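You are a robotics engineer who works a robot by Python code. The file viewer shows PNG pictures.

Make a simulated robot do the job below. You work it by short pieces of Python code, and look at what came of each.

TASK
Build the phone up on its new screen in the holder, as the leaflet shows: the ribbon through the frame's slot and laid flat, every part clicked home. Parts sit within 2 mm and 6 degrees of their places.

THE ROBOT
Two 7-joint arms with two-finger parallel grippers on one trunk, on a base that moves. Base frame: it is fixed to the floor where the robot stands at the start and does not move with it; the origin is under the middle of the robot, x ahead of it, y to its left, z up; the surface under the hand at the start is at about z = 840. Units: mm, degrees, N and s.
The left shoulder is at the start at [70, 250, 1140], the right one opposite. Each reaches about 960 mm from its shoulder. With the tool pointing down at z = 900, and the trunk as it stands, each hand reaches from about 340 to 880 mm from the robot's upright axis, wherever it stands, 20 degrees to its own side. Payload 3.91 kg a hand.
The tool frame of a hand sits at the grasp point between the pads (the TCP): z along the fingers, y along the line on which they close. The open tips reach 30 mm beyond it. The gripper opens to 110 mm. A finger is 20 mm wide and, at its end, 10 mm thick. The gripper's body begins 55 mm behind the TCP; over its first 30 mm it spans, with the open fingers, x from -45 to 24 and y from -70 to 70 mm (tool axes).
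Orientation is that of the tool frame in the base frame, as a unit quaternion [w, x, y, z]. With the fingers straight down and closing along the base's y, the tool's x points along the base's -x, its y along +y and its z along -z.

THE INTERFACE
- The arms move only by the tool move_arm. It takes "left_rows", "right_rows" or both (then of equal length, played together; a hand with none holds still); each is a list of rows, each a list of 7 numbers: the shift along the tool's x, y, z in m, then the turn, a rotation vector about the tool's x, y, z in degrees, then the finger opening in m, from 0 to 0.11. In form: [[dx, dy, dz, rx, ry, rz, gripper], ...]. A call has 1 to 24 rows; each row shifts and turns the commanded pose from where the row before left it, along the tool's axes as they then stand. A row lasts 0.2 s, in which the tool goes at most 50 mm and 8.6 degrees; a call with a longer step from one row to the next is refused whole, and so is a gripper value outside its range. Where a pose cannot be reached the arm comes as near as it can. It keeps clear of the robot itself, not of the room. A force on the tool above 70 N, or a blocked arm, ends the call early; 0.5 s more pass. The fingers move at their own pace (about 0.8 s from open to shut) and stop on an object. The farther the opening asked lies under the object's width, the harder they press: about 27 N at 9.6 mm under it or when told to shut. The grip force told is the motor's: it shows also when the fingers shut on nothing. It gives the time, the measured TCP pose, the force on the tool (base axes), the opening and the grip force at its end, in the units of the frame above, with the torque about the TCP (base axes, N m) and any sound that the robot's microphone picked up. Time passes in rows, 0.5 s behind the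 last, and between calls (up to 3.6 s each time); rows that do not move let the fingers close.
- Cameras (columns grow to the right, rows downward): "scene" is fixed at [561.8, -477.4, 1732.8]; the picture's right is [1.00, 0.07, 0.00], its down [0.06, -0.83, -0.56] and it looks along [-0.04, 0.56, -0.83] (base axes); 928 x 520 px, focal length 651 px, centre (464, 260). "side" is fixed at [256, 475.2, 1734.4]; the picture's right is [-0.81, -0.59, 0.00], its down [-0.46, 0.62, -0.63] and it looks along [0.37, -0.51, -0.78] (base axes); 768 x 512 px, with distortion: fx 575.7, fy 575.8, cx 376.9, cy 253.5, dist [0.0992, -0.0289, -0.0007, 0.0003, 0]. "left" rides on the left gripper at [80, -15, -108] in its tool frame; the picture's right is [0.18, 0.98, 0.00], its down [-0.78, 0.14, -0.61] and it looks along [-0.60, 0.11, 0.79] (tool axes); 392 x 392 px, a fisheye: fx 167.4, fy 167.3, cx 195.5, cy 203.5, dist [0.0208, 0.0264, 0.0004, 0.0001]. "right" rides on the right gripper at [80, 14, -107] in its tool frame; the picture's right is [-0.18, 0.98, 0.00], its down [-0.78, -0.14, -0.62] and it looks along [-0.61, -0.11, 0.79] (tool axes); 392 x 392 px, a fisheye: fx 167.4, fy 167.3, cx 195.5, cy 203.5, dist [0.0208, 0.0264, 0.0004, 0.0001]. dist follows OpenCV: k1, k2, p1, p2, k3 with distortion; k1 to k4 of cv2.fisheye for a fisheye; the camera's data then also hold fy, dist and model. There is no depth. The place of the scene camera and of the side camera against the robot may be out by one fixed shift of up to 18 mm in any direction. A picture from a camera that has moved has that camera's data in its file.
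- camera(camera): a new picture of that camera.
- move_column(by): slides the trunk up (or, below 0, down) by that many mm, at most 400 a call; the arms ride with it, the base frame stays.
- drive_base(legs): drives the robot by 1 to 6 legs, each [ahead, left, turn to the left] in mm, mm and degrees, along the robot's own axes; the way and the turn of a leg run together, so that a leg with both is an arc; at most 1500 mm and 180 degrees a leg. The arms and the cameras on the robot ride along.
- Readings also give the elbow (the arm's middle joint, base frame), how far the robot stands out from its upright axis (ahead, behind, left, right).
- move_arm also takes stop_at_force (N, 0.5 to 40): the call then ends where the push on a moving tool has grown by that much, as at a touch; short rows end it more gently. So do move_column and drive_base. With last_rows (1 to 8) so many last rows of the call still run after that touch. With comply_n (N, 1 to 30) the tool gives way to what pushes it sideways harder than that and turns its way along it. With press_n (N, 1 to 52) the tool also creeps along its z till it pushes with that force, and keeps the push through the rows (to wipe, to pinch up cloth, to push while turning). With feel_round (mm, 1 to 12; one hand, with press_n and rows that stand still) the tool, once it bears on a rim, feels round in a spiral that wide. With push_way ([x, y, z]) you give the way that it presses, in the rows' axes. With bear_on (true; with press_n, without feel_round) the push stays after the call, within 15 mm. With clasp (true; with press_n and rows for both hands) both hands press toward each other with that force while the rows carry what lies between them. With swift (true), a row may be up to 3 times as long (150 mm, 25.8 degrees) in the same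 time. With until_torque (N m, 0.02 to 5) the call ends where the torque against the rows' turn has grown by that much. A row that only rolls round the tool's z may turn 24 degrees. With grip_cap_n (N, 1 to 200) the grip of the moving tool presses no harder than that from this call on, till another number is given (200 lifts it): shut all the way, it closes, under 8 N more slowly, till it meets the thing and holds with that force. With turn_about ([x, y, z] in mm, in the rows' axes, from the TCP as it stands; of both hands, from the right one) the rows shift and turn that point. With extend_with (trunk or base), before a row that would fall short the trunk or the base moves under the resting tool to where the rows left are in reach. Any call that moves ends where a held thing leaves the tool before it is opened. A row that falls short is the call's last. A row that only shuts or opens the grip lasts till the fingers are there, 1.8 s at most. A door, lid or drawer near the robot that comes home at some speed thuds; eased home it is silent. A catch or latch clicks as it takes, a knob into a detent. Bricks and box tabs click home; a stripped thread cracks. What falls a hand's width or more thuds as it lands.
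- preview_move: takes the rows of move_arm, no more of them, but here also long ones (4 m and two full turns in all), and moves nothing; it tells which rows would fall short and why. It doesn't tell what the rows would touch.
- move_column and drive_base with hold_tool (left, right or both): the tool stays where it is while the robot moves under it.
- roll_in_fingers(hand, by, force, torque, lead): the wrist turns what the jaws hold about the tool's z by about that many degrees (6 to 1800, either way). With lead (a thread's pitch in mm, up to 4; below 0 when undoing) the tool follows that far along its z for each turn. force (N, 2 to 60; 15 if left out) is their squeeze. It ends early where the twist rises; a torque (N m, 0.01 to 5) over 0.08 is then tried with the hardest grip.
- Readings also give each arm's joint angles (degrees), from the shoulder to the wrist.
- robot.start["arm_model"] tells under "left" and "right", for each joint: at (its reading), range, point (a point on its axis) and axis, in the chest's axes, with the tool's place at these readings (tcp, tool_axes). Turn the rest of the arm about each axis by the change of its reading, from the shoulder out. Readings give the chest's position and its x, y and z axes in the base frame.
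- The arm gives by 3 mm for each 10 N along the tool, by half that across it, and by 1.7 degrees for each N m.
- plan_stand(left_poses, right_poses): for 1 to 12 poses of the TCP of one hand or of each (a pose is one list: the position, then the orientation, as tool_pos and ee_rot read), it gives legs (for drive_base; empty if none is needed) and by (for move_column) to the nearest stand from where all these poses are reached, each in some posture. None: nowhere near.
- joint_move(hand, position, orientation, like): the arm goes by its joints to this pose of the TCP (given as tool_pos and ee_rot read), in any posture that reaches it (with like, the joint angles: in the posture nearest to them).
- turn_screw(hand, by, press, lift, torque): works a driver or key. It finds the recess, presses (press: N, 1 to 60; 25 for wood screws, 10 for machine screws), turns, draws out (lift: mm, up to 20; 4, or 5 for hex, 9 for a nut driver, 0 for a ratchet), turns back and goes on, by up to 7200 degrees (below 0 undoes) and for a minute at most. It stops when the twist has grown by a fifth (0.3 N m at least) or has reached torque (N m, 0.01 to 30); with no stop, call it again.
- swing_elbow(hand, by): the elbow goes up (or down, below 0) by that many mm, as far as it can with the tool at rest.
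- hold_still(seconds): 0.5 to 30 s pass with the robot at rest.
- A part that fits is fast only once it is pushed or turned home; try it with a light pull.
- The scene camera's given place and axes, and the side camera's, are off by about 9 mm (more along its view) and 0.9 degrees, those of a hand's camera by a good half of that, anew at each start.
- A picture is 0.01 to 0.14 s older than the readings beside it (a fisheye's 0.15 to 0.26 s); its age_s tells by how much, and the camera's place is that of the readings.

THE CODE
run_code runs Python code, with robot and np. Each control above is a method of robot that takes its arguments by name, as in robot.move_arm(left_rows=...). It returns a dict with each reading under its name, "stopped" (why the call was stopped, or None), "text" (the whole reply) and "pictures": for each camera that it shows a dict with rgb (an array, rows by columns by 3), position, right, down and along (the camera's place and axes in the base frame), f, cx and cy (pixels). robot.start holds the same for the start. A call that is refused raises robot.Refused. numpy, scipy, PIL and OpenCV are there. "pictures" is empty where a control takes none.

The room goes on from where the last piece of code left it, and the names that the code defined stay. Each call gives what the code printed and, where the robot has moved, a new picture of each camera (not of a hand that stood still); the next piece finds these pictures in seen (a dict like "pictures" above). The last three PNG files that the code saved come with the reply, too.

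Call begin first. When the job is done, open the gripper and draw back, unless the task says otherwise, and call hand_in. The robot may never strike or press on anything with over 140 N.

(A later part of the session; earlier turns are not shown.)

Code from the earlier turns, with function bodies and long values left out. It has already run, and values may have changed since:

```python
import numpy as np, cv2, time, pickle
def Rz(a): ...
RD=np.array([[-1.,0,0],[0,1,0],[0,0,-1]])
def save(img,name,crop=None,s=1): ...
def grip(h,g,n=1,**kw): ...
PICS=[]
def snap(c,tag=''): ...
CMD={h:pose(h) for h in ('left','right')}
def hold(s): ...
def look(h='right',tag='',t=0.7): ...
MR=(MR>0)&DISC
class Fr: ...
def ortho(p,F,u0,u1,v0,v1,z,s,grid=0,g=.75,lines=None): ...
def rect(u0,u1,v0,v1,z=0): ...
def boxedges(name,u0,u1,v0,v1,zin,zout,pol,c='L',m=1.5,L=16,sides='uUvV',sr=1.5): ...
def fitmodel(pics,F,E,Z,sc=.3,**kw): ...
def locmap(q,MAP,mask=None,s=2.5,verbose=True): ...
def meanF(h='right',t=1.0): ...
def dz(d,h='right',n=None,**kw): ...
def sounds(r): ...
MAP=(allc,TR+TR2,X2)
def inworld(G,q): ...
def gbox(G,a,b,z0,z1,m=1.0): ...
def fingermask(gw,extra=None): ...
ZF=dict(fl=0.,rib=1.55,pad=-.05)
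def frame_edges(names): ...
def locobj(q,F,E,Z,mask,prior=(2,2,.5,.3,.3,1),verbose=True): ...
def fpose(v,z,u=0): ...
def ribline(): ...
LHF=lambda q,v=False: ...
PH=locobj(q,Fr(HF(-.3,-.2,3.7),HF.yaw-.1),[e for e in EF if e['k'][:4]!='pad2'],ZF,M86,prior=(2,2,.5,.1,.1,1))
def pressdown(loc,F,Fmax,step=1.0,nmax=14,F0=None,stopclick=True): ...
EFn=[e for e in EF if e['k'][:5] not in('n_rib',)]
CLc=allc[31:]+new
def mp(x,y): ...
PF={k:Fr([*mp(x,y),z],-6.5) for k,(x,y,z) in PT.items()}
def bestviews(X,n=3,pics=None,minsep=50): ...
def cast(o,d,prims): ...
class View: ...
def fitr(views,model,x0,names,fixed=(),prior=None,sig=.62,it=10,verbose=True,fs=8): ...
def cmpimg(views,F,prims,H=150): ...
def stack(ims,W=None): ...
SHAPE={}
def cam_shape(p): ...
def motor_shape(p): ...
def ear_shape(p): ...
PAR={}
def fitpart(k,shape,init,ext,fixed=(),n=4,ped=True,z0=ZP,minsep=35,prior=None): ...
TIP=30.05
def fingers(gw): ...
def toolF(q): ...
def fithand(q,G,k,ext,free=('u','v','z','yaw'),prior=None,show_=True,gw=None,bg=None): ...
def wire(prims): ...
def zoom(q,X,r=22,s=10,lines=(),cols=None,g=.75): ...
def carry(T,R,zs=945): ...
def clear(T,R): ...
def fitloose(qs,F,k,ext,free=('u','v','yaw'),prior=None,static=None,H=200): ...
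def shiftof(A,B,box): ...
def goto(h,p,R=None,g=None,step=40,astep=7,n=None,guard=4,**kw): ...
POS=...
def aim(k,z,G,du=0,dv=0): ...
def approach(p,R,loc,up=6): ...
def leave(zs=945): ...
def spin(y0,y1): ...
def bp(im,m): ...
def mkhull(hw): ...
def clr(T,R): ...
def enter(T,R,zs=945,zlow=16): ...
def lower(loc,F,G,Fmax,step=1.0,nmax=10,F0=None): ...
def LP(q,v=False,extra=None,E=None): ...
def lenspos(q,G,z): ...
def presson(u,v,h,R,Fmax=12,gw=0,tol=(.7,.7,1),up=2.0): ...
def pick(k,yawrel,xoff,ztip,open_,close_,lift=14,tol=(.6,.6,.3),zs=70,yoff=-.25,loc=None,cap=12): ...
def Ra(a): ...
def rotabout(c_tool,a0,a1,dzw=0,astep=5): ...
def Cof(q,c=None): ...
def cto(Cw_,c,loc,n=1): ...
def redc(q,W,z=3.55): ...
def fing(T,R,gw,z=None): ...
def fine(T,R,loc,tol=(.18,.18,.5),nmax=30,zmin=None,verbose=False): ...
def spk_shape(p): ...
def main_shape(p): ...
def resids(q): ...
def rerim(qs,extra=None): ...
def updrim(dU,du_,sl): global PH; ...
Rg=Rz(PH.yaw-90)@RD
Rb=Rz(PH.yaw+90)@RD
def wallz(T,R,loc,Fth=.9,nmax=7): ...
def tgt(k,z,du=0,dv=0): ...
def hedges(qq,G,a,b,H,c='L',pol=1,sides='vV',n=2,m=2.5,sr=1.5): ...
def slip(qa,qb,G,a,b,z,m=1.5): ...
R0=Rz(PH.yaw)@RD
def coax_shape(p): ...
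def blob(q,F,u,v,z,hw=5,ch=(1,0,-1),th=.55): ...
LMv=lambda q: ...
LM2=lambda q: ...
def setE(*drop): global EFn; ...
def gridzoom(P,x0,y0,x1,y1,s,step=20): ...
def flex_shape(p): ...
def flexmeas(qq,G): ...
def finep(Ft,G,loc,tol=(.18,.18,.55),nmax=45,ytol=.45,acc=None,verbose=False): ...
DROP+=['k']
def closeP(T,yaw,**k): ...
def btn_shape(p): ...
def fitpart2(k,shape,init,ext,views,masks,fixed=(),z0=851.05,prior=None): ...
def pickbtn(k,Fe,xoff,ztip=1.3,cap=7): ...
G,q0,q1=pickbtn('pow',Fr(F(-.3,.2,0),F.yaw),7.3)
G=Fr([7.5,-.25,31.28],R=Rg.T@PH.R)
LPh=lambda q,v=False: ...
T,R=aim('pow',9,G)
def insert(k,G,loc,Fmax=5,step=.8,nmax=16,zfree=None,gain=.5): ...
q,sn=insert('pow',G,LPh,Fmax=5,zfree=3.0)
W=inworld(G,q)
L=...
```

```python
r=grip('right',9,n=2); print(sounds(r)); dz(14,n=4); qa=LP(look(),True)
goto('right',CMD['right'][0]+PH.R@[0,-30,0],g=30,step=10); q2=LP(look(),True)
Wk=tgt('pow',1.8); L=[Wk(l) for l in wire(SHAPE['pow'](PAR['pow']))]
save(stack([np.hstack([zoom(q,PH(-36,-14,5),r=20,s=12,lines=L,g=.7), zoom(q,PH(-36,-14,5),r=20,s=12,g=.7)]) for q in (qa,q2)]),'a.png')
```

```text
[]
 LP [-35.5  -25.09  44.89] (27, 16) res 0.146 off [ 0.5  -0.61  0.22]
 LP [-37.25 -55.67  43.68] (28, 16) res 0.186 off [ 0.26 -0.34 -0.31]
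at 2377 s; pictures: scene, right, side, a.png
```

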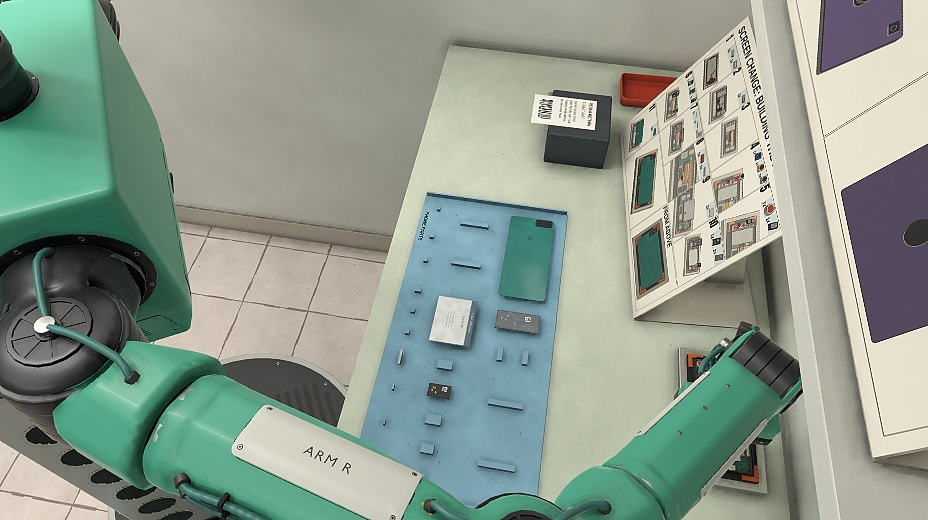

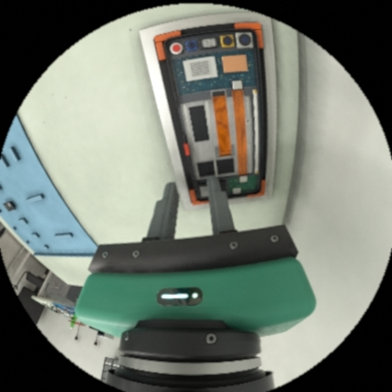

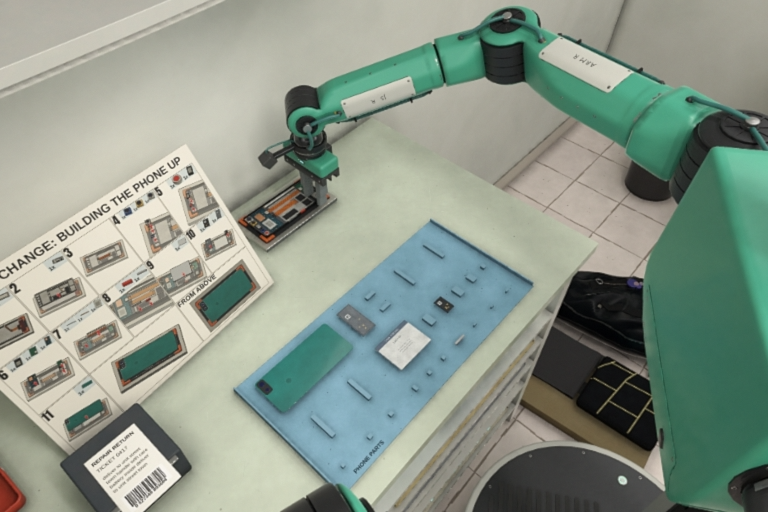

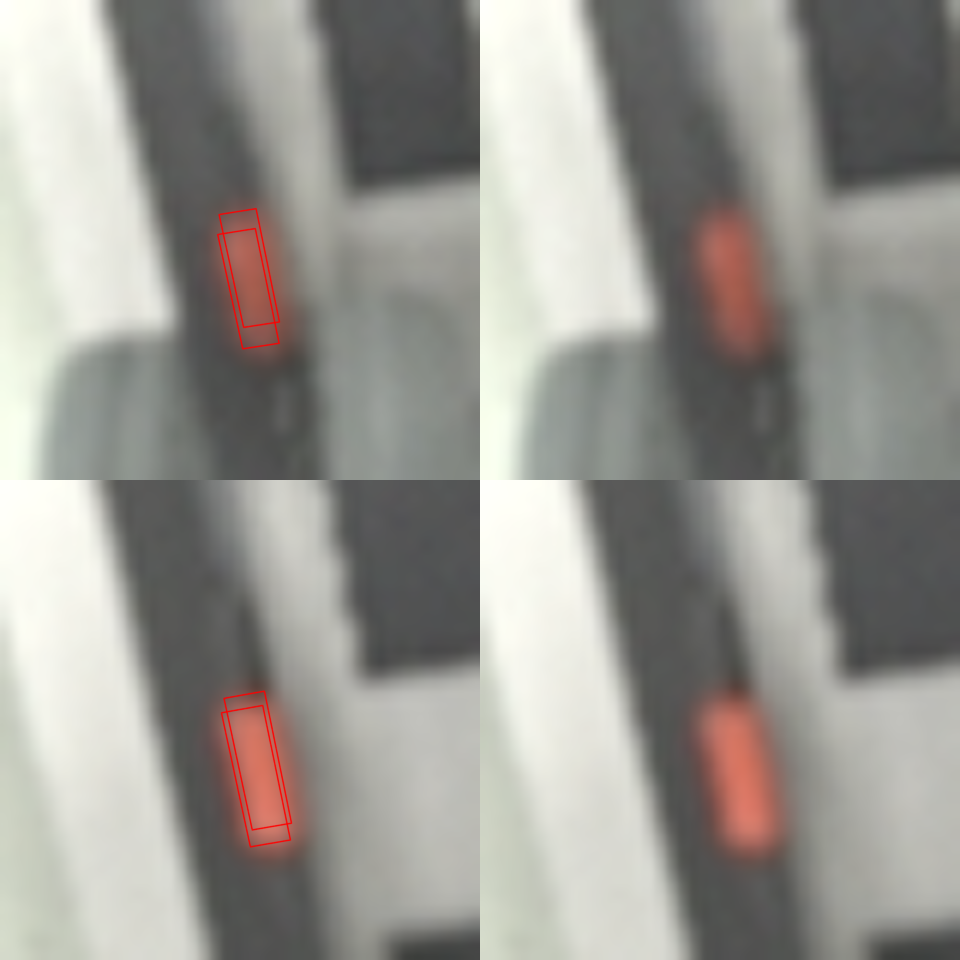

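```python
def autorim(raws,extra=None):
    D=rerim(raws,extra); g=lambda k,j:np.mean([c[j] for kk,c in D if kk==k])
    dU,du_=g('hout.U',1),g('hout.u',1); sl=np.degrees((g('hout.U',0)+g('hout.u',0))/2); print('rim',dU,du_,sl); updrim(dU,du_,sl); setE(*DROP)
    global Rg,Rb,R0; Rg=Rz(PH.yaw-90)@RD; Rb=Rz(PH.yaw+90)@RD; R0=Rz(PH.yaw)@RD; print(PH)
autorim(PICS[-2:])
for z in (2,10,16): print(clr(PH(-36.2,8,TIP+z),Rg))
leave()
F=PF['vol']; R=Rz(F.yaw-90)@RD; xoff=2; T=F(0,0,1.3+TIP)-R@[xoff,-.25,0]
goto('right',T+[0,0,50],R,g=11,step=30); goto('right',T+[0,0,15],R,step=10)
q=locmap(look(),MAP); goto('right',CMD['right'][0]+T+[0,0,7]-q['Tp'],step=4); q=locmap(look(),MAP); print(T-q['Tp'])
Fe,im=fitloose([q],F,'vol',(5,25,0,4),free=('u','v'),static=(toolF(q),fingers(q['gw']))); print(Fe,F.inv(Fe.o))
assert np.abs(F.inv(Fe.o)).max()<.9
G,q0,q1=pickbtn('vol',Fr(F(F.inv(Fe.o)*[1,.5,0]),F.yaw),2.0,ztip=1.5)
```

```text
LP [-35.72 -25.18  45.11] (14, 10) res 0.139 off [ 0.27 -0.68  0.44]
    hout.U 14 off -0.46 slope -0.03 deg
    hout.V 4 off 0.03 slope 0.56 deg
    hout.u 9 off -0.62 slope -0.13 deg
 LP [-37.13 -55.77  43.76] (14, 12) res 0.122 off [ 0.36 -0.46 -0.23]
    hout.U 14 off -0.59 slope -0.06 deg
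    hout.V 4 off -0.33 slope 0.46 deg
    hout.u 14 off -0.57 slope -0.02 deg
    hout.v 2 off 0.59 slope 0.00 deg
rim -0.5226655889122854 -0.5961657888891709 -0.06005759987382354
Fr([ 920.48 -106.4   855.51] yaw -6.65)
(np.float64(31.52132495591509), np.float64(72.19999999999999))
(np.float64(31.378844456218836), np.float64(72.19999999999999))
(np.float64(31.59012736935697), np.float64(72.19999999999999))
 loc n 86 med 0.16 Tp [458.41 -45.62 900.35] corr [ 0.27  0.31  0.4  -0.03  0.04 -0.04] cmd-Tp [ 0.02 -1.27 -2.95]
 loc n 86 med 0.19 Tp [458.7  -45.36 888.49] corr [ 0.26  0.33 -0.36 -0.02  0.05 -0.02] cmd-Tp [-0.24 -2.8  -2.04]
[-0.26 -1.53 -6.09]
 fit rms 3.6 {'u': -0.45, 'v': 1.09}
Fr([458.1  -43.75 851.05] yaw -6.55) [-0.45  1.09  0.  ]
Traceback (most recent call last):
  File "code175", line 12, in <module>
    assert np.abs(F.inv(Fe.o)).max()<.9
           ^^^^^^^^^^^^^^^^^^^^^^^^^^^^
AssertionError
at 2386 s; pictures: scene, right, side
```

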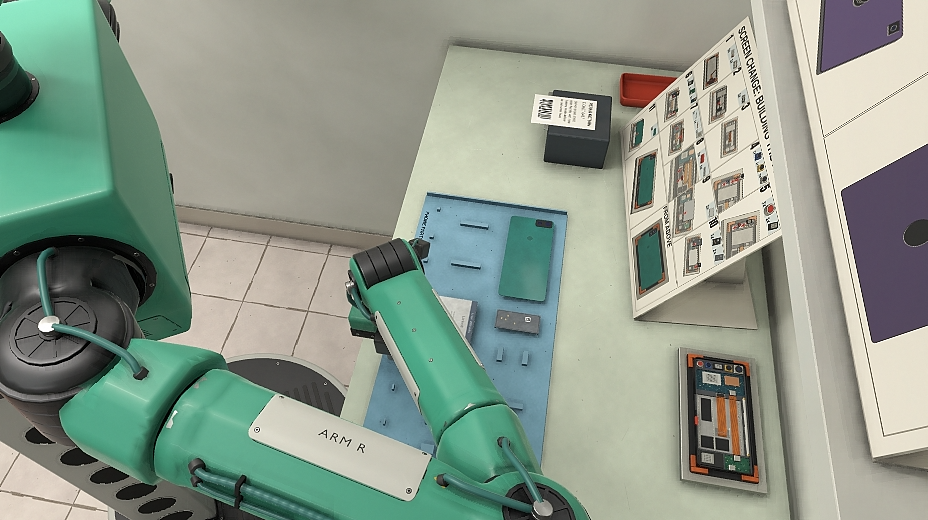

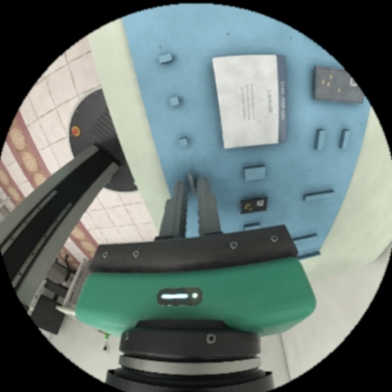

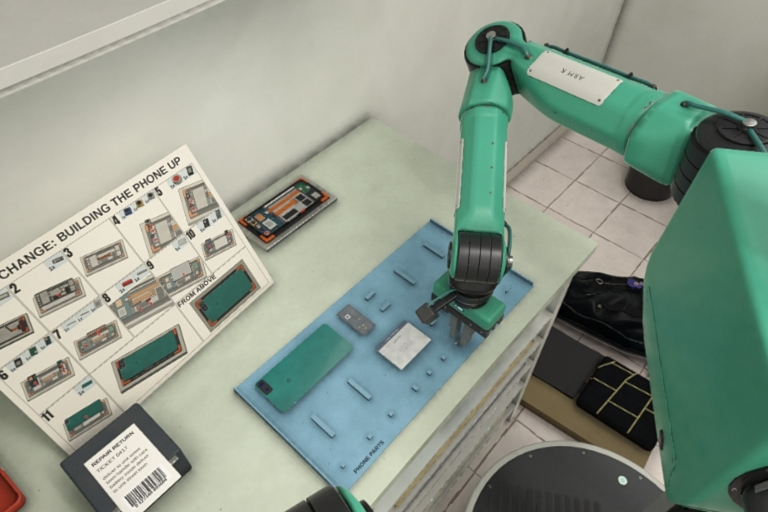

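```python
L=[F(l) for l in wire(SHAPE['vol'](PAR['vol']))]
qpow=locmap(PICS[[p_['id'] for p_ in PICS if p_['cam']=='right' and abs(p_['gw']-11)<1.5 and abs(p_['tp'][1]+97)<3][1]],MAP)
save(stack([np.hstack([zoom(qq,F(0,0,3),r=22,s=10,lines=L), zoom(qq,F(0,0,3),r=22,s=10)]) for qq in (q,qpow)]),'a.png')
fitloose([qpow],F,'vol',(5,25,0,4),free=('u','v'))
```

```text
loc n 55 med 0.18 Tp [452.46 -97.52 889.32] corr [ 0.07 -0.21  0.16  0.   -0.   -0.07] cmd-Tp [ 0.19 -1.78 -1.96]
 fit rms 6.2 {'u': -0.62, 'v': -0.45}
at 2386 s; pictures: a.png
```

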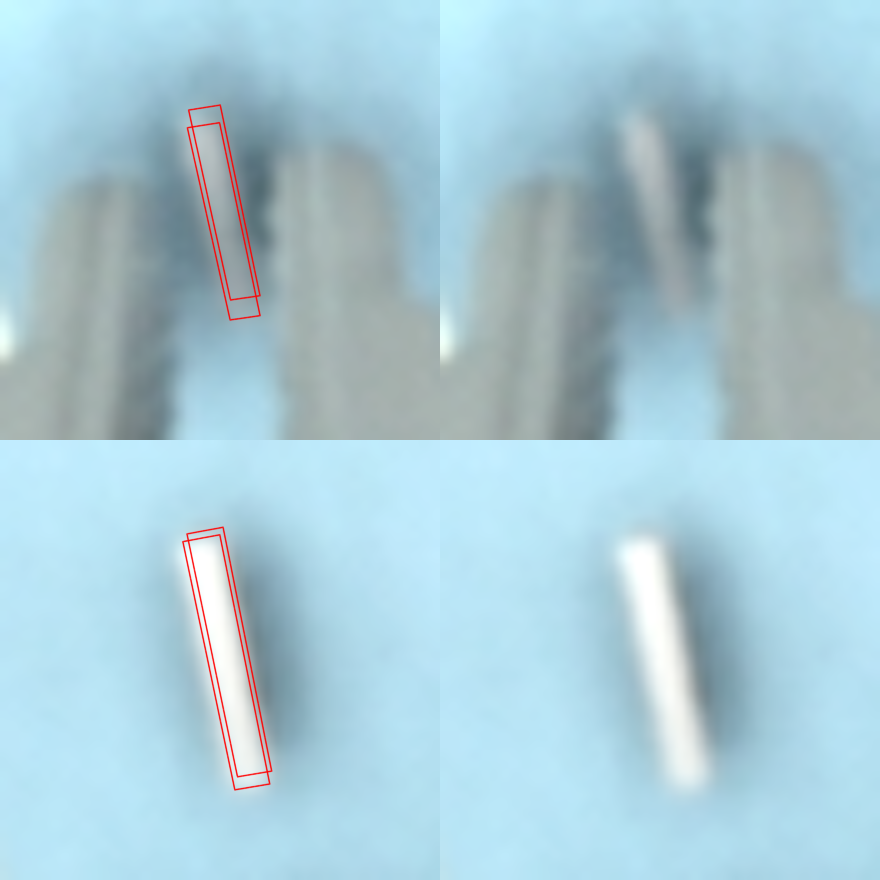

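```python
G,q0,q1=pickbtn('vol',Fr(F(-.45,0,0),F.yaw),2.3,ztip=1.6)
```

```text
fine ok after 5 err(tool) [-0.21  0.11  0.01]
pre Fr([ 1.95 -0.12 31.67] yaw 89.71)
 right p [458.3 -47.5 883. ] rot [ -0.    -0.13 -96.89] F [ 1.  -0.7  0.2] w 3.0 g 8.0 |  
Fr([ 1.41  0.25 31.85] yaw 89.73)
 right p [458.  -46.  892.6] rot [ -0.    -0.13 -96.89] F [0.6 0.3 0.9] w 3.0 g 8.2 |
at 2404 s; pictures: scene, right, side, a.png
```

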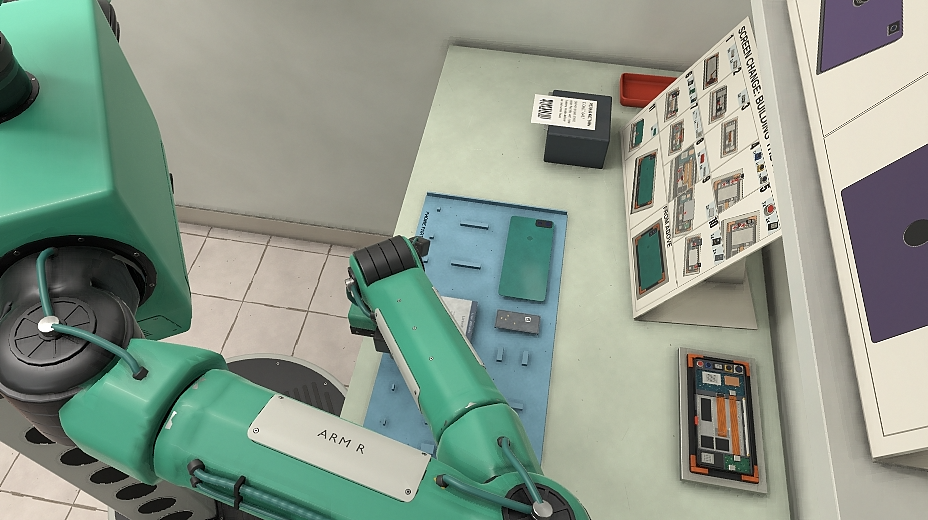

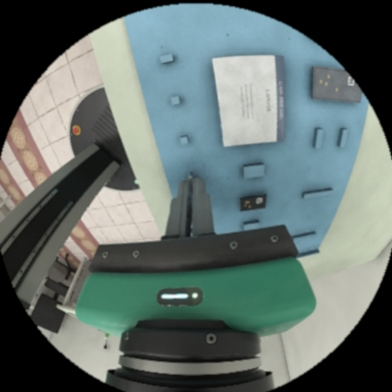

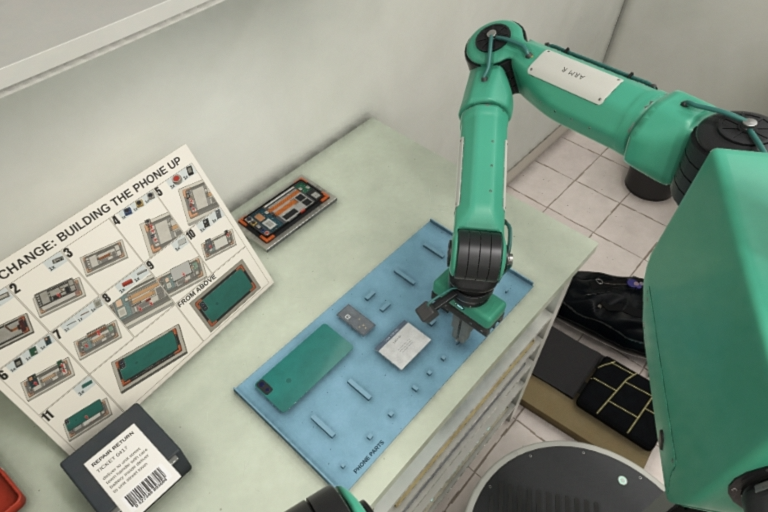

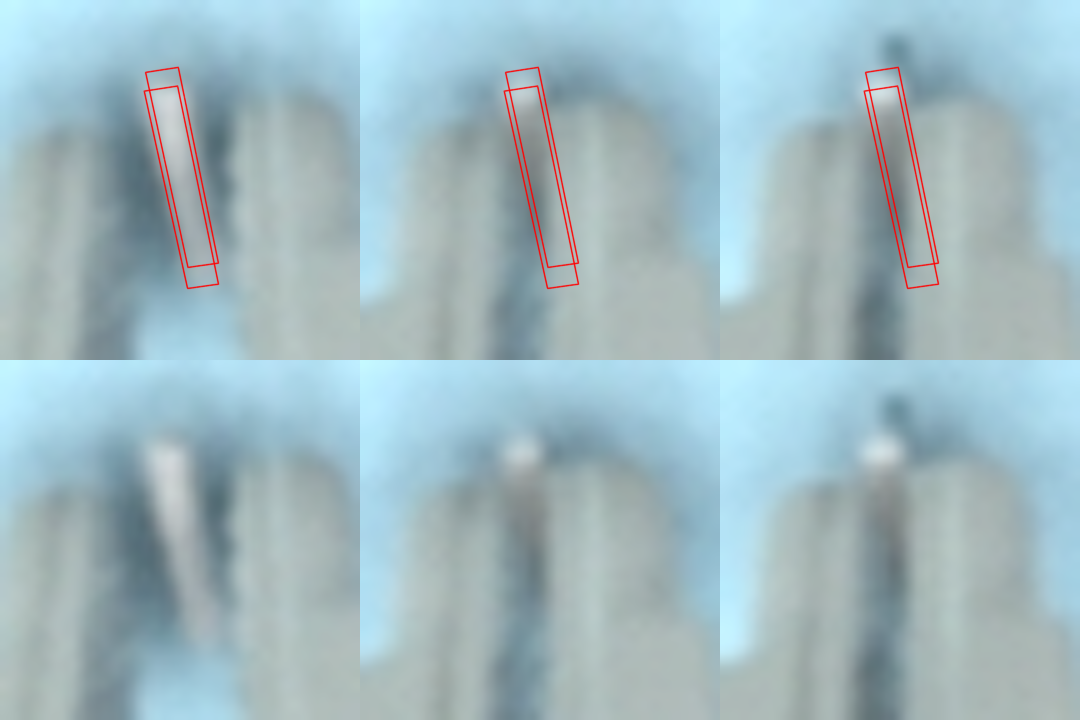

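```python
G=Fr([1.8,-.25,31.6],R=Rg.T@PH.R); qref=q1
LPh=lambda q,v=False:LP(q,v,extra=[gbox(G,3.2,23.6,0,3.8)])
POS['vol']=(-36.25,9.85)
T,R=aim('vol',9,G); print(PH.inv(T),clr(T,R))
dz(35,n=3); goto('right',[560,-90,945],step=25)
enter(T+[0,0,6],R,zlow=14)
approach(T,R,LPh,up=3)
q=LPh(look(),True); resids(q)
q,ok=finep(tgt('vol',6.9),G,LPh,tol=(.25,.25,.6),nmax=30,ytol=.5); qa=q
q,sn=insert('vol',G,LPh,Fmax=6,zfree=3.0); print(sn)
ims=[]
for qq in (qa,q):
    W=inworld(G,qq); L=[W(l) for l in wire(SHAPE['vol'](PAR['vol']))]+[PH(rect(-37.1,-35.7,a,b,6.1)) for a,b in((-60,-24.7),(-11.4,-2.75),(22.5,70))]
    ims.append(np.hstack([zoom(qq,PH(-36,15,5),r=22,s=10,lines=L,g=.6), zoom(qq,PH(-36,15,5),r=22,s=10,g=.6)]))
save(stack(ims),'a.png')
```

```text
[-36.     8.05  40.6 ] (np.float64(31.345740935276503), np.float64(71.99999999999997))
approach [ 0.14  0.03 -3.65]
 LP [-35.32   9.3   40.6 ] (26, 12) res 0.074 off [ 0.2  -1.21  0.84]
   bay.U [-0.37, -0.23, -0.36, -0.2, -0.37, -0.29]
   bay.V [0.2, 0.17, -0.1, -0.18, -0.19]
   pad1.U [0.17, -0.03]
   pad1.V [-0.03]
   pad2.u [0.82]
   pad2.U [0.17]
   pad2.V [-0.47]
   pad3.U [-0.13]
   cu.u [-0.05]
   cu.U [0.26]
   cu.v [0.11]
   cu.V [0.2]
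   hout.u [0.05, 0.05, 0.04, 0.02, -0.01]
   hout.U [-0.07, 0.18, 0.05, 0.11, 0.03, 0.01, -0.06, 0.02, 0.09, -0.06, 0.03, 0.02, 0.03, 0.02]
   hout.V [-0.19, -0.04, 0.02, 0.13]
  finep ok after 14 err [ 0.17  0.19 -0.08] yaw 0.05
  part [-36.52  10.18   5.97] yaw -0.04 F [-0.21 -0.16  0.12] []
  part [-36.42   9.71   5.06] yaw -0.03 F [ 0.14  0.16 -0.17] []
  part [-36.26   9.63   3.78] yaw -0.09 F [ 0.05 -0.07  0.04] []
  part [-36.34  10.13   3.74] yaw -0.09 F [0.2  0.09 0.1 ] []
  part [-36.21   9.68   2.69] yaw -0.07 F [0.16 0.2  0.11] []
  part [-36.31  10.21   1.72] yaw -0.10 F [-0.1  -0.11  0.14] []
  part [-36.32  10.23   1.7 ] yaw -0.10 F [0.09 0.17 0.28] []
  part [-36.24   9.71   0.92] yaw -0.10 F [0.09 0.11 0.86] []
  part [-36.25  10.08   1.13] yaw -0.09 F [ 0.37 -0.5   2.51] ['heard: snap']
True
at 2457 s; pictures: scene, right, side, a.png
```

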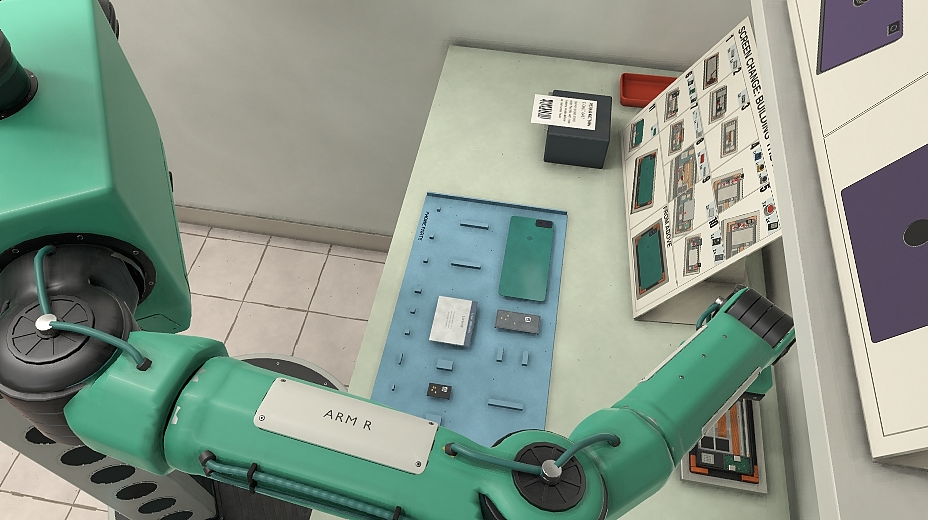

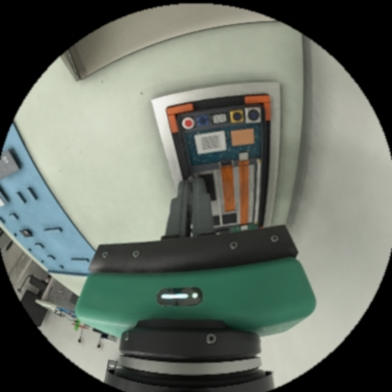

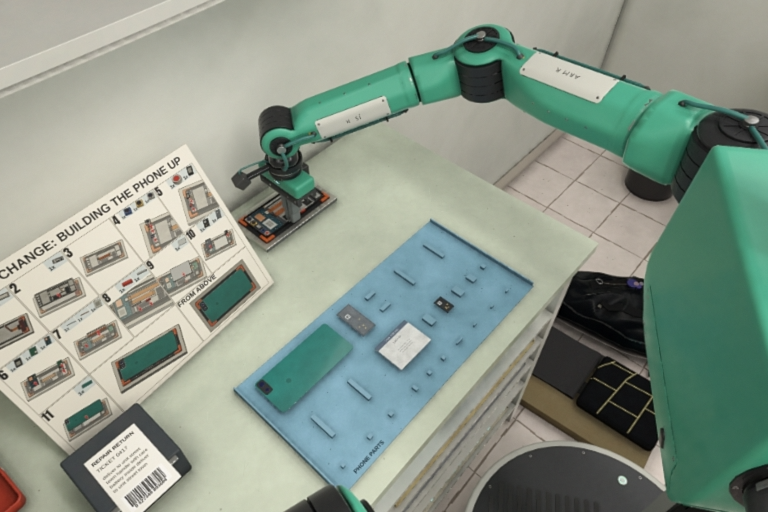

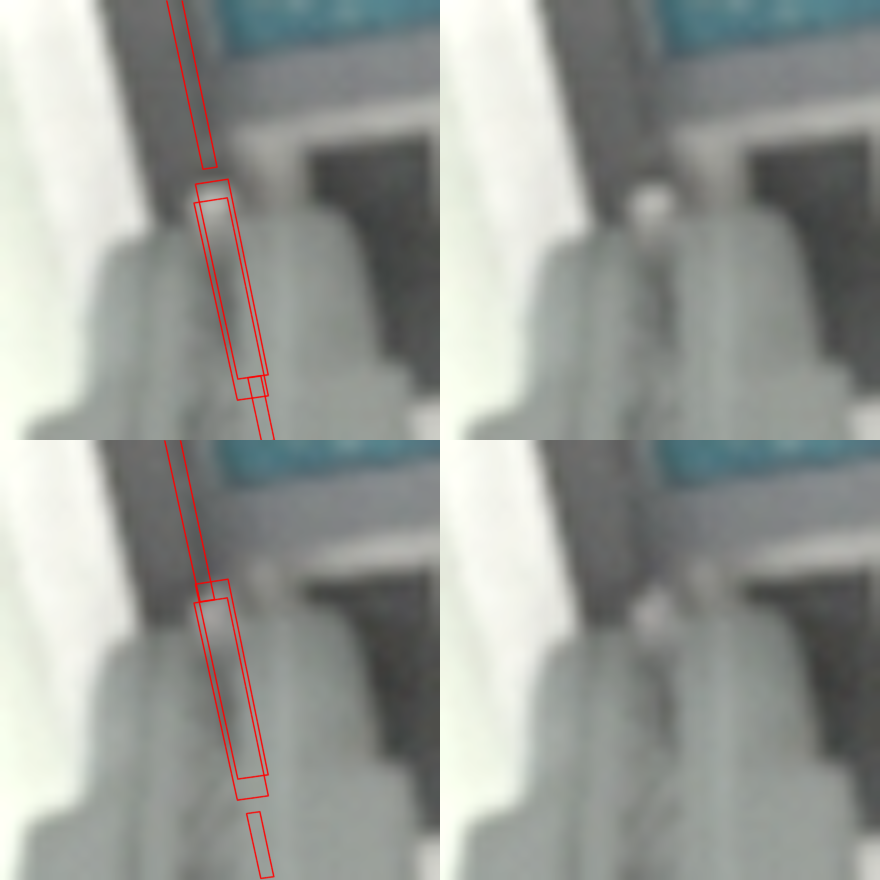

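```python
r=grip('right',9,n=2); print(sounds(r)); dz(14,n=4)
goto('right',CMD['right'][0]+PH.R@[20,-90,0],g=70,step=20); q2=LP(look(t=1.2),True); raw2=PICS[-1]
goto('right',PH(-15,-40,TIP+16),step=20); q3=LP(look(t=1.2),True)
save(np.vstack([ortho(qq,PH,-46,46,-90,90,2,6,grid=10) for qq in (q2,q3)]),'a.png')
autorim([raw2,PICS[-1]])
F=Fr([*PF['batt'].o[:2],851.05],-6.5)
idx=[i for i,p in enumerate(CLc) if np.linalg.norm(p['position']-F.o)<150]; print(idx)
save(np.hstack([ortho(CLc[i],F,-38,38,-47,47,4.3,4,grid=10) for i in bestviews(F.o,3,minsep=50)]),'b.png')
```

```text
[]
 LP [-15.85 -82.11  46.19] (44, 18) res 0.078 off [ 1.14 -0.73  1.17]
 LP [-15.73 -39.31  49.91] (41, 16) res 0.066 off [ 0.44 -0.1  -0.37]
 LP [-16.   -82.39  45.82] (17, 15) res 0.073 off [ 0.96 -0.99  0.81]
    hout.U 14 off -0.07 slope 0.25 deg
    hout.u 14 off -0.19 slope 0.12 deg
    hout.v 4 off 0.50 slope 0.32 deg
 LP [-15.84 -39.21  50.1 ] (12, 14) res 0.107 off [ 0.34  0.02 -0.18]
    hout.U 13 off -0.03 slope 0.07 deg
    hout.V 4 off 0.22 slope 0.26 deg
    hout.u 14 off -0.10 slope 0.19 deg
rim -0.04935543383373181 -0.1420591644196989 0.1559662208736137
Fr([ 920.57 -106.41  855.51] yaw -6.50)
[0, 1, 7, 13, 14, 15, 17, 22, 23, 24, 25, 26, 27, 29, 30, 33, 34, 39, 40, 41, 43]
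at 2464 s; pictures: scene, right, side, a.png, b.png
```

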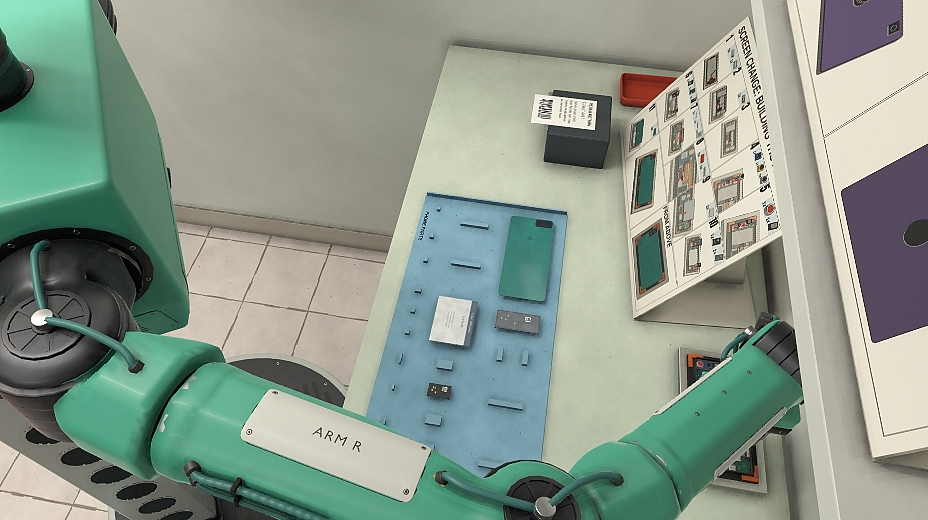

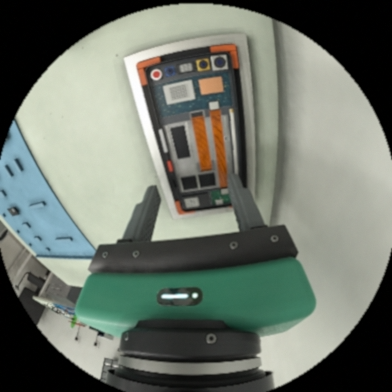

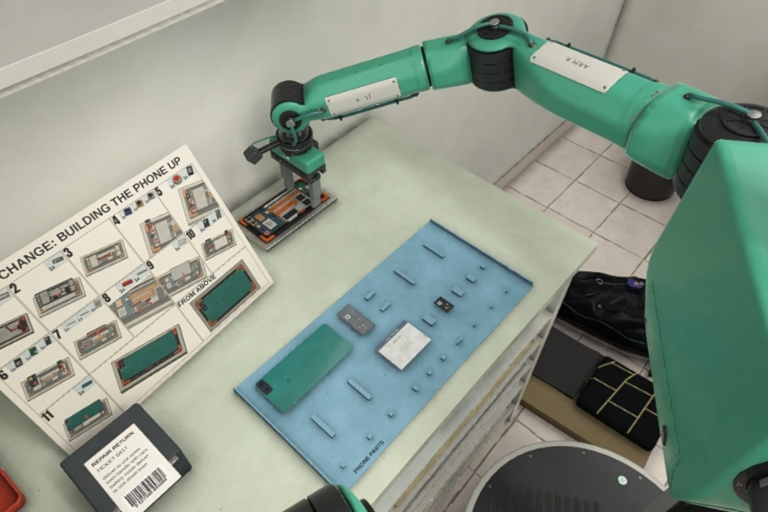

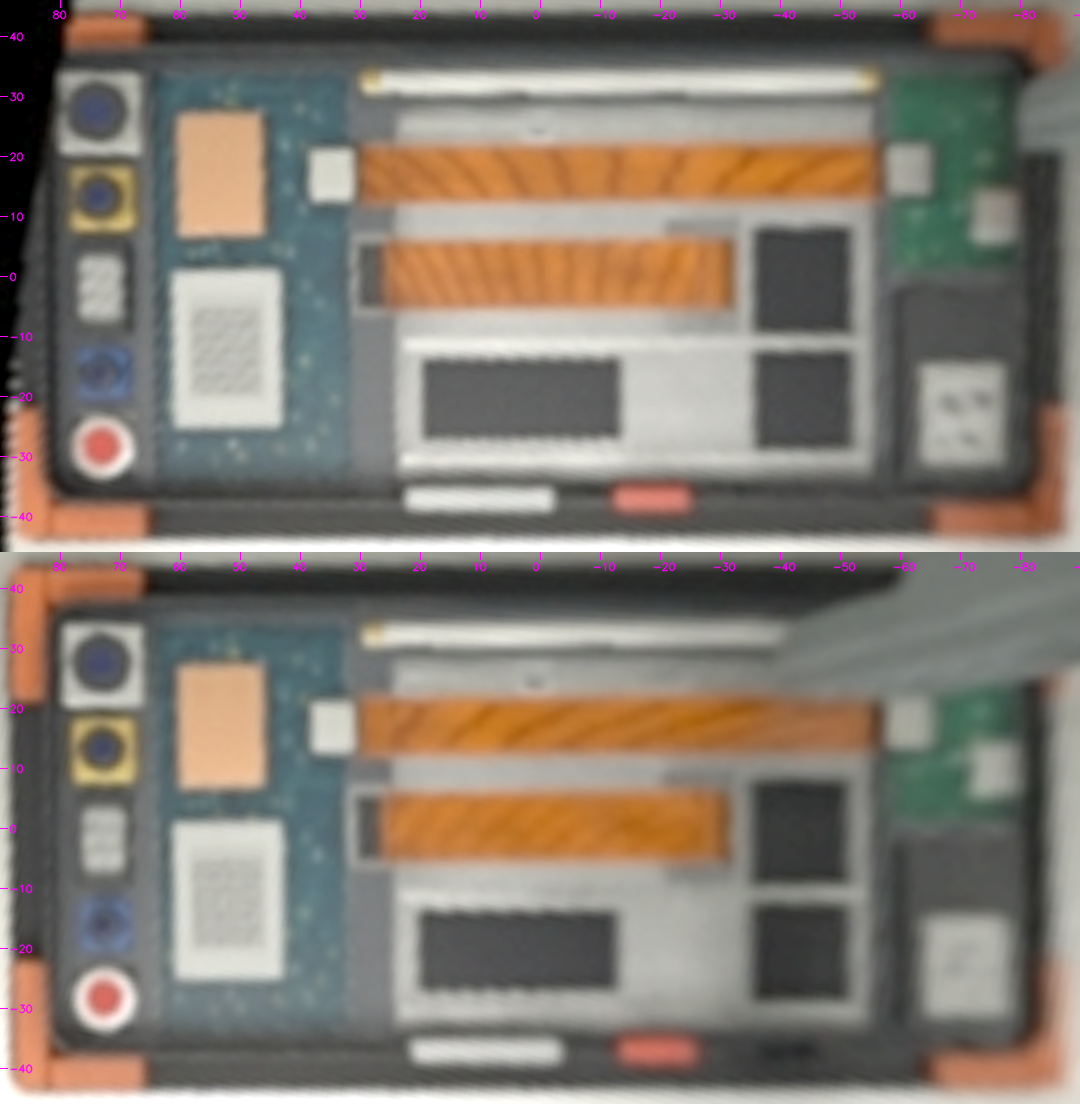

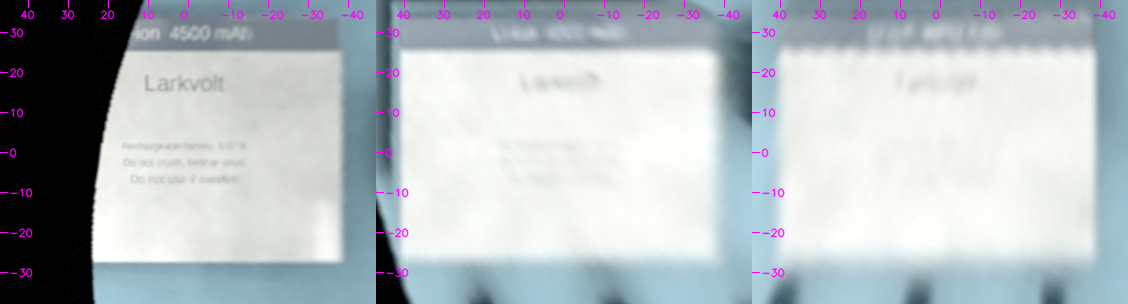

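```python
VP=[q2,q3]
goto('right',PH(-15,-10,TIP+20),step=20); VP.append(LP(look(t=1.0),True))
goto('right',PH(-10,-20,TIP+30),step=20); spin(-96.5,-6.5)
for uv in ((25,-55),(25,-10),(25,35),(-25,35),(-25,-55)):
    goto('right',PH(*uv,TIP+14),R0,g=100,step=20); VP.append(LP(look(t=1.0),True))
EN=boxedges('sh',-25.2,.9,42.7,60.9,'sh','shb',1,m=2,L=8,sr=1.2)+boxedges('cu',6.75,27.05,45.8,60,'c','cb',1,m=2,L=8,sr=1.2,c='R')+boxedges('sp',-31,-14.8,-75.55,-62.55,'sp','sp',1,m=2,L=6,sr=1.2)+boxedges('cs',20.7,33.5,66.1,78.9,'cs','cs',1,m=2,sr=1.2,sides='uv')+boxedges('cy',8.3,17.9,67.75,77.35,'cy','cy',1,m=1.5,sr=1.2,c='R')
r_=fitmodel(VP,PH,EN,dict(sh=2.4,shb=1.2,c=2.25,cb=1.2,sp=4.7,cs=3.6,cy=3.3),masks=[fingermask(p_['gw']) for p_ in VP],sc=.12)
Fb=Fr([*PF['batt'].o[:2],851.05],-6.5)
E=boxedges('b',-27.4,34,-38.5,41,'t','b',1,m=3,L=12,sr=1.5,sides='uvV')
E=[dict(e,b=min(e['b'],23)) for e in E if e['ax']=='u' or e['a']<15]+[e for e in boxedges('b',-27.4,34,-38.5,41,'t','b',-1,m=3,L=12,sr=1.5,sides='U')]+boxedges('band',-27.4,25.3,-38.5,41,'t','t',1,m=3,L=12,sr=1.5,sides='U')
r2_=fitmodel([CLc[i] for i in idx],Fb,E,dict(t=4.3,b=0.),masks=[MR]*len(idx))
```

```text
LP [-15.76  -9.36  53.36] (30, 15) res 0.103 off [ 0.54 -0.86  0.63]
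 LP [ 25.24 -53.94  46.54] (35, 24) res 0.070 off [ 1.07 -0.65  0.27]
 LP [27.11 -8.85 47.32] (38, 20) res 0.065 off [-0.02 -0.72  0.1 ]
 LP [25.16 35.43 45.88] (33, 17) res 0.087 off [1.15 0.41 1.25]
 LP [-23.36  35.12  46.87] (18, 8) res 0.055 off [ 1.   -0.42 -0.06]
 LP [-23.81 -54.74  46.82] (17, 13) res 0.099 off [ 0.81 -1.02  0.36]
n 165 res 0.054 yaw -6.27 {'c': 2.44, 'cb': 1.77, 'cs': 3.49, 'cy': 3.89, 'sh': 3.19, 'shb': 2.63, 'sp': 5.03} {'cs.u': 20.44, 'cs.v': 65.5, 'cu.U': 27.52, 'cu.V': 60.15, 'cu.u': 6.87, 'cu.v': 45.6, 'cy.U': 18.81, 'cy.V': 78.0, 'cy.u': 7.6, 'cy.v': 66.6, 'sh.U': 1.25, 'sh.V': 60.96, 'sh.u': -24.91, 'sh.v': 42.78, 'sp.U': -14.81, 'sp.V': -61.98, 'sp.u': -31.29, 'sp.v': -75.68}
n 102 res 0.032 yaw -6.5 {'b': 0.5, 't': 4.11} {'b.U': 33.52, 'b.V': 40.89, 'b.u': -27.63, 'b.v': -38.94, 'band.U': 25.38}
at 2482 s; pictures: scene, right, side
```

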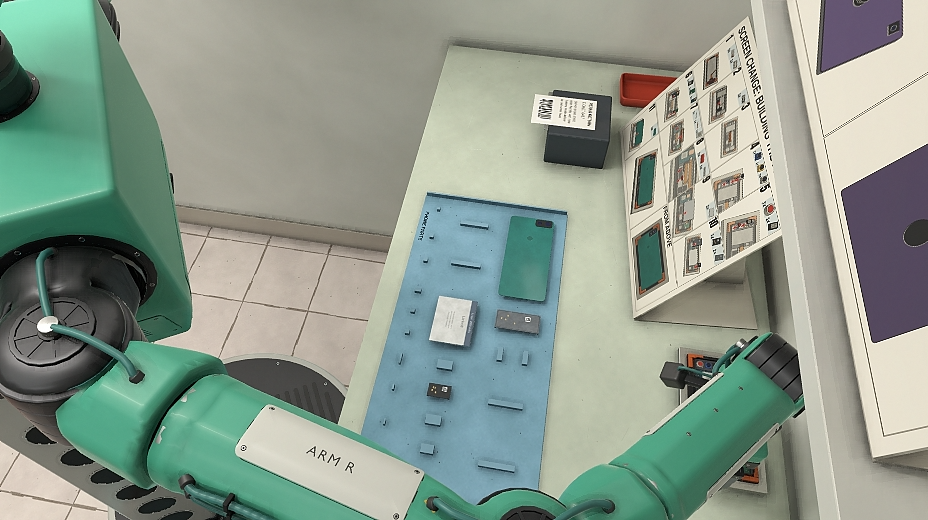

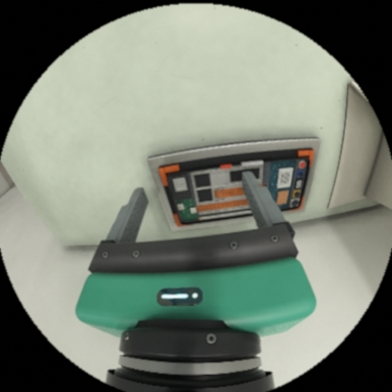

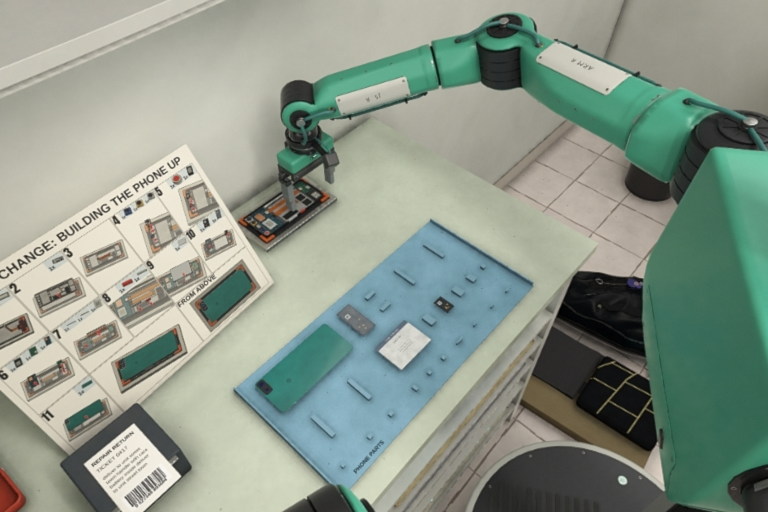

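```python
def calibrated(E,res,F):
    yaw,Z,out=res; o=[]
    for e in E:
        if e['k'] not in out: continue
        t=(e['a']+e['b'])/2; o.append(dict(e,pos=out[e['k']]+(1 if e['ax']=='v' else -1)*t*np.radians(yaw-F.yaw)))
    return o,Z
EXTRA,Zn=calibrated(EN,r_,PH); ZF.update(Zn)
DROP+=['bay','pad1','pad2','pad3','slot','coax']; setE(*DROP); print(sorted({e['k'].split('.')[0] for e in EFn}))
for p_ in VP[3:]: r=LP(PICS[p_['id']],True); print('    diff',r['Tp']-p_['Tp'])
leave()
PF['batt']=Fr(Fb(2.95,.98,0),-6.5); SHAPE['batt']=lambda p:[('box',0,0,61.2,79.5,0,4.1),('dec',26.5,0,8.15,79.5,4.1)]; PAR['batt']={}
POS['batt']=(-2.8,-16.0)
G,q0,q1=pick('batt',0,11.8,1.9,88,0,lift=12,tol=(.5,.5,.3),cap=14,zs=55)
ims=[]
for qq in (q0,q1):
    if qq is None: continue
    W=inworld(G,qq); ims.append(np.hstack([zoom(qq,W(0,0,1),r=60,s=4,lines=[W(l) for l in wire(SHAPE['batt'](PAR['batt']))]),zoom(qq,W(0,0,1),r=60,s=4)]))
save(stack(ims),'a.png'); print(G.R)
```

```text
['cs', 'cu', 'cy', 'hout', 'sh', 'sp']
 LP [ 25.28 -54.04  46.47] (32, 21) res 0.046 off [ 1.09 -0.75  0.2 ]
    diff [ 0.03 -0.1  -0.07]
 LP [27.12 -8.88 47.37] (33, 22) res 0.058 off [-0.02 -0.75  0.15]
    diff [ 0.01 -0.03  0.05]
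 LP [25.18 35.47 46.  ] (30, 18) res 0.059 off [1.17 0.44 1.38]
    diff [0.02 0.03 0.13]
 LP [-23.57  35.36  47.39] (20, 12) res 0.063 off [ 0.82 -0.16  0.46]
    diff [-0.18  0.26  0.52]
 LP [-23.88 -54.87  47.01] (19, 17) res 0.077 off [ 0.72 -1.14  0.56]
    diff [-0.08 -0.12  0.2 ]
above [-0.5  -1.69 -7.7 ]
  fine ok after 1 err(tool) [ 0.4   0.24 -0.07]
 right p [546.9  20.7 883.1] rot [ 0.11  0.   -6.65] F [-0.8  0.4  1.2] w 79.6 g 12.8 |  
G [12.7  -0.24 32.03] tips above bottom 1.9784724957410909
 right p [545.2  20.2 895.9] rot [ 0.23 -0.11 -6.54] F [-0.5  0.5 -0.6] w 79.6 g 12.7 |  
[[-1.  0.  0.]
 [ 0.  1.  0.]
 [-0.  0. -1.]]
at 2499 s; pictures: scene, right, side, a.png
```

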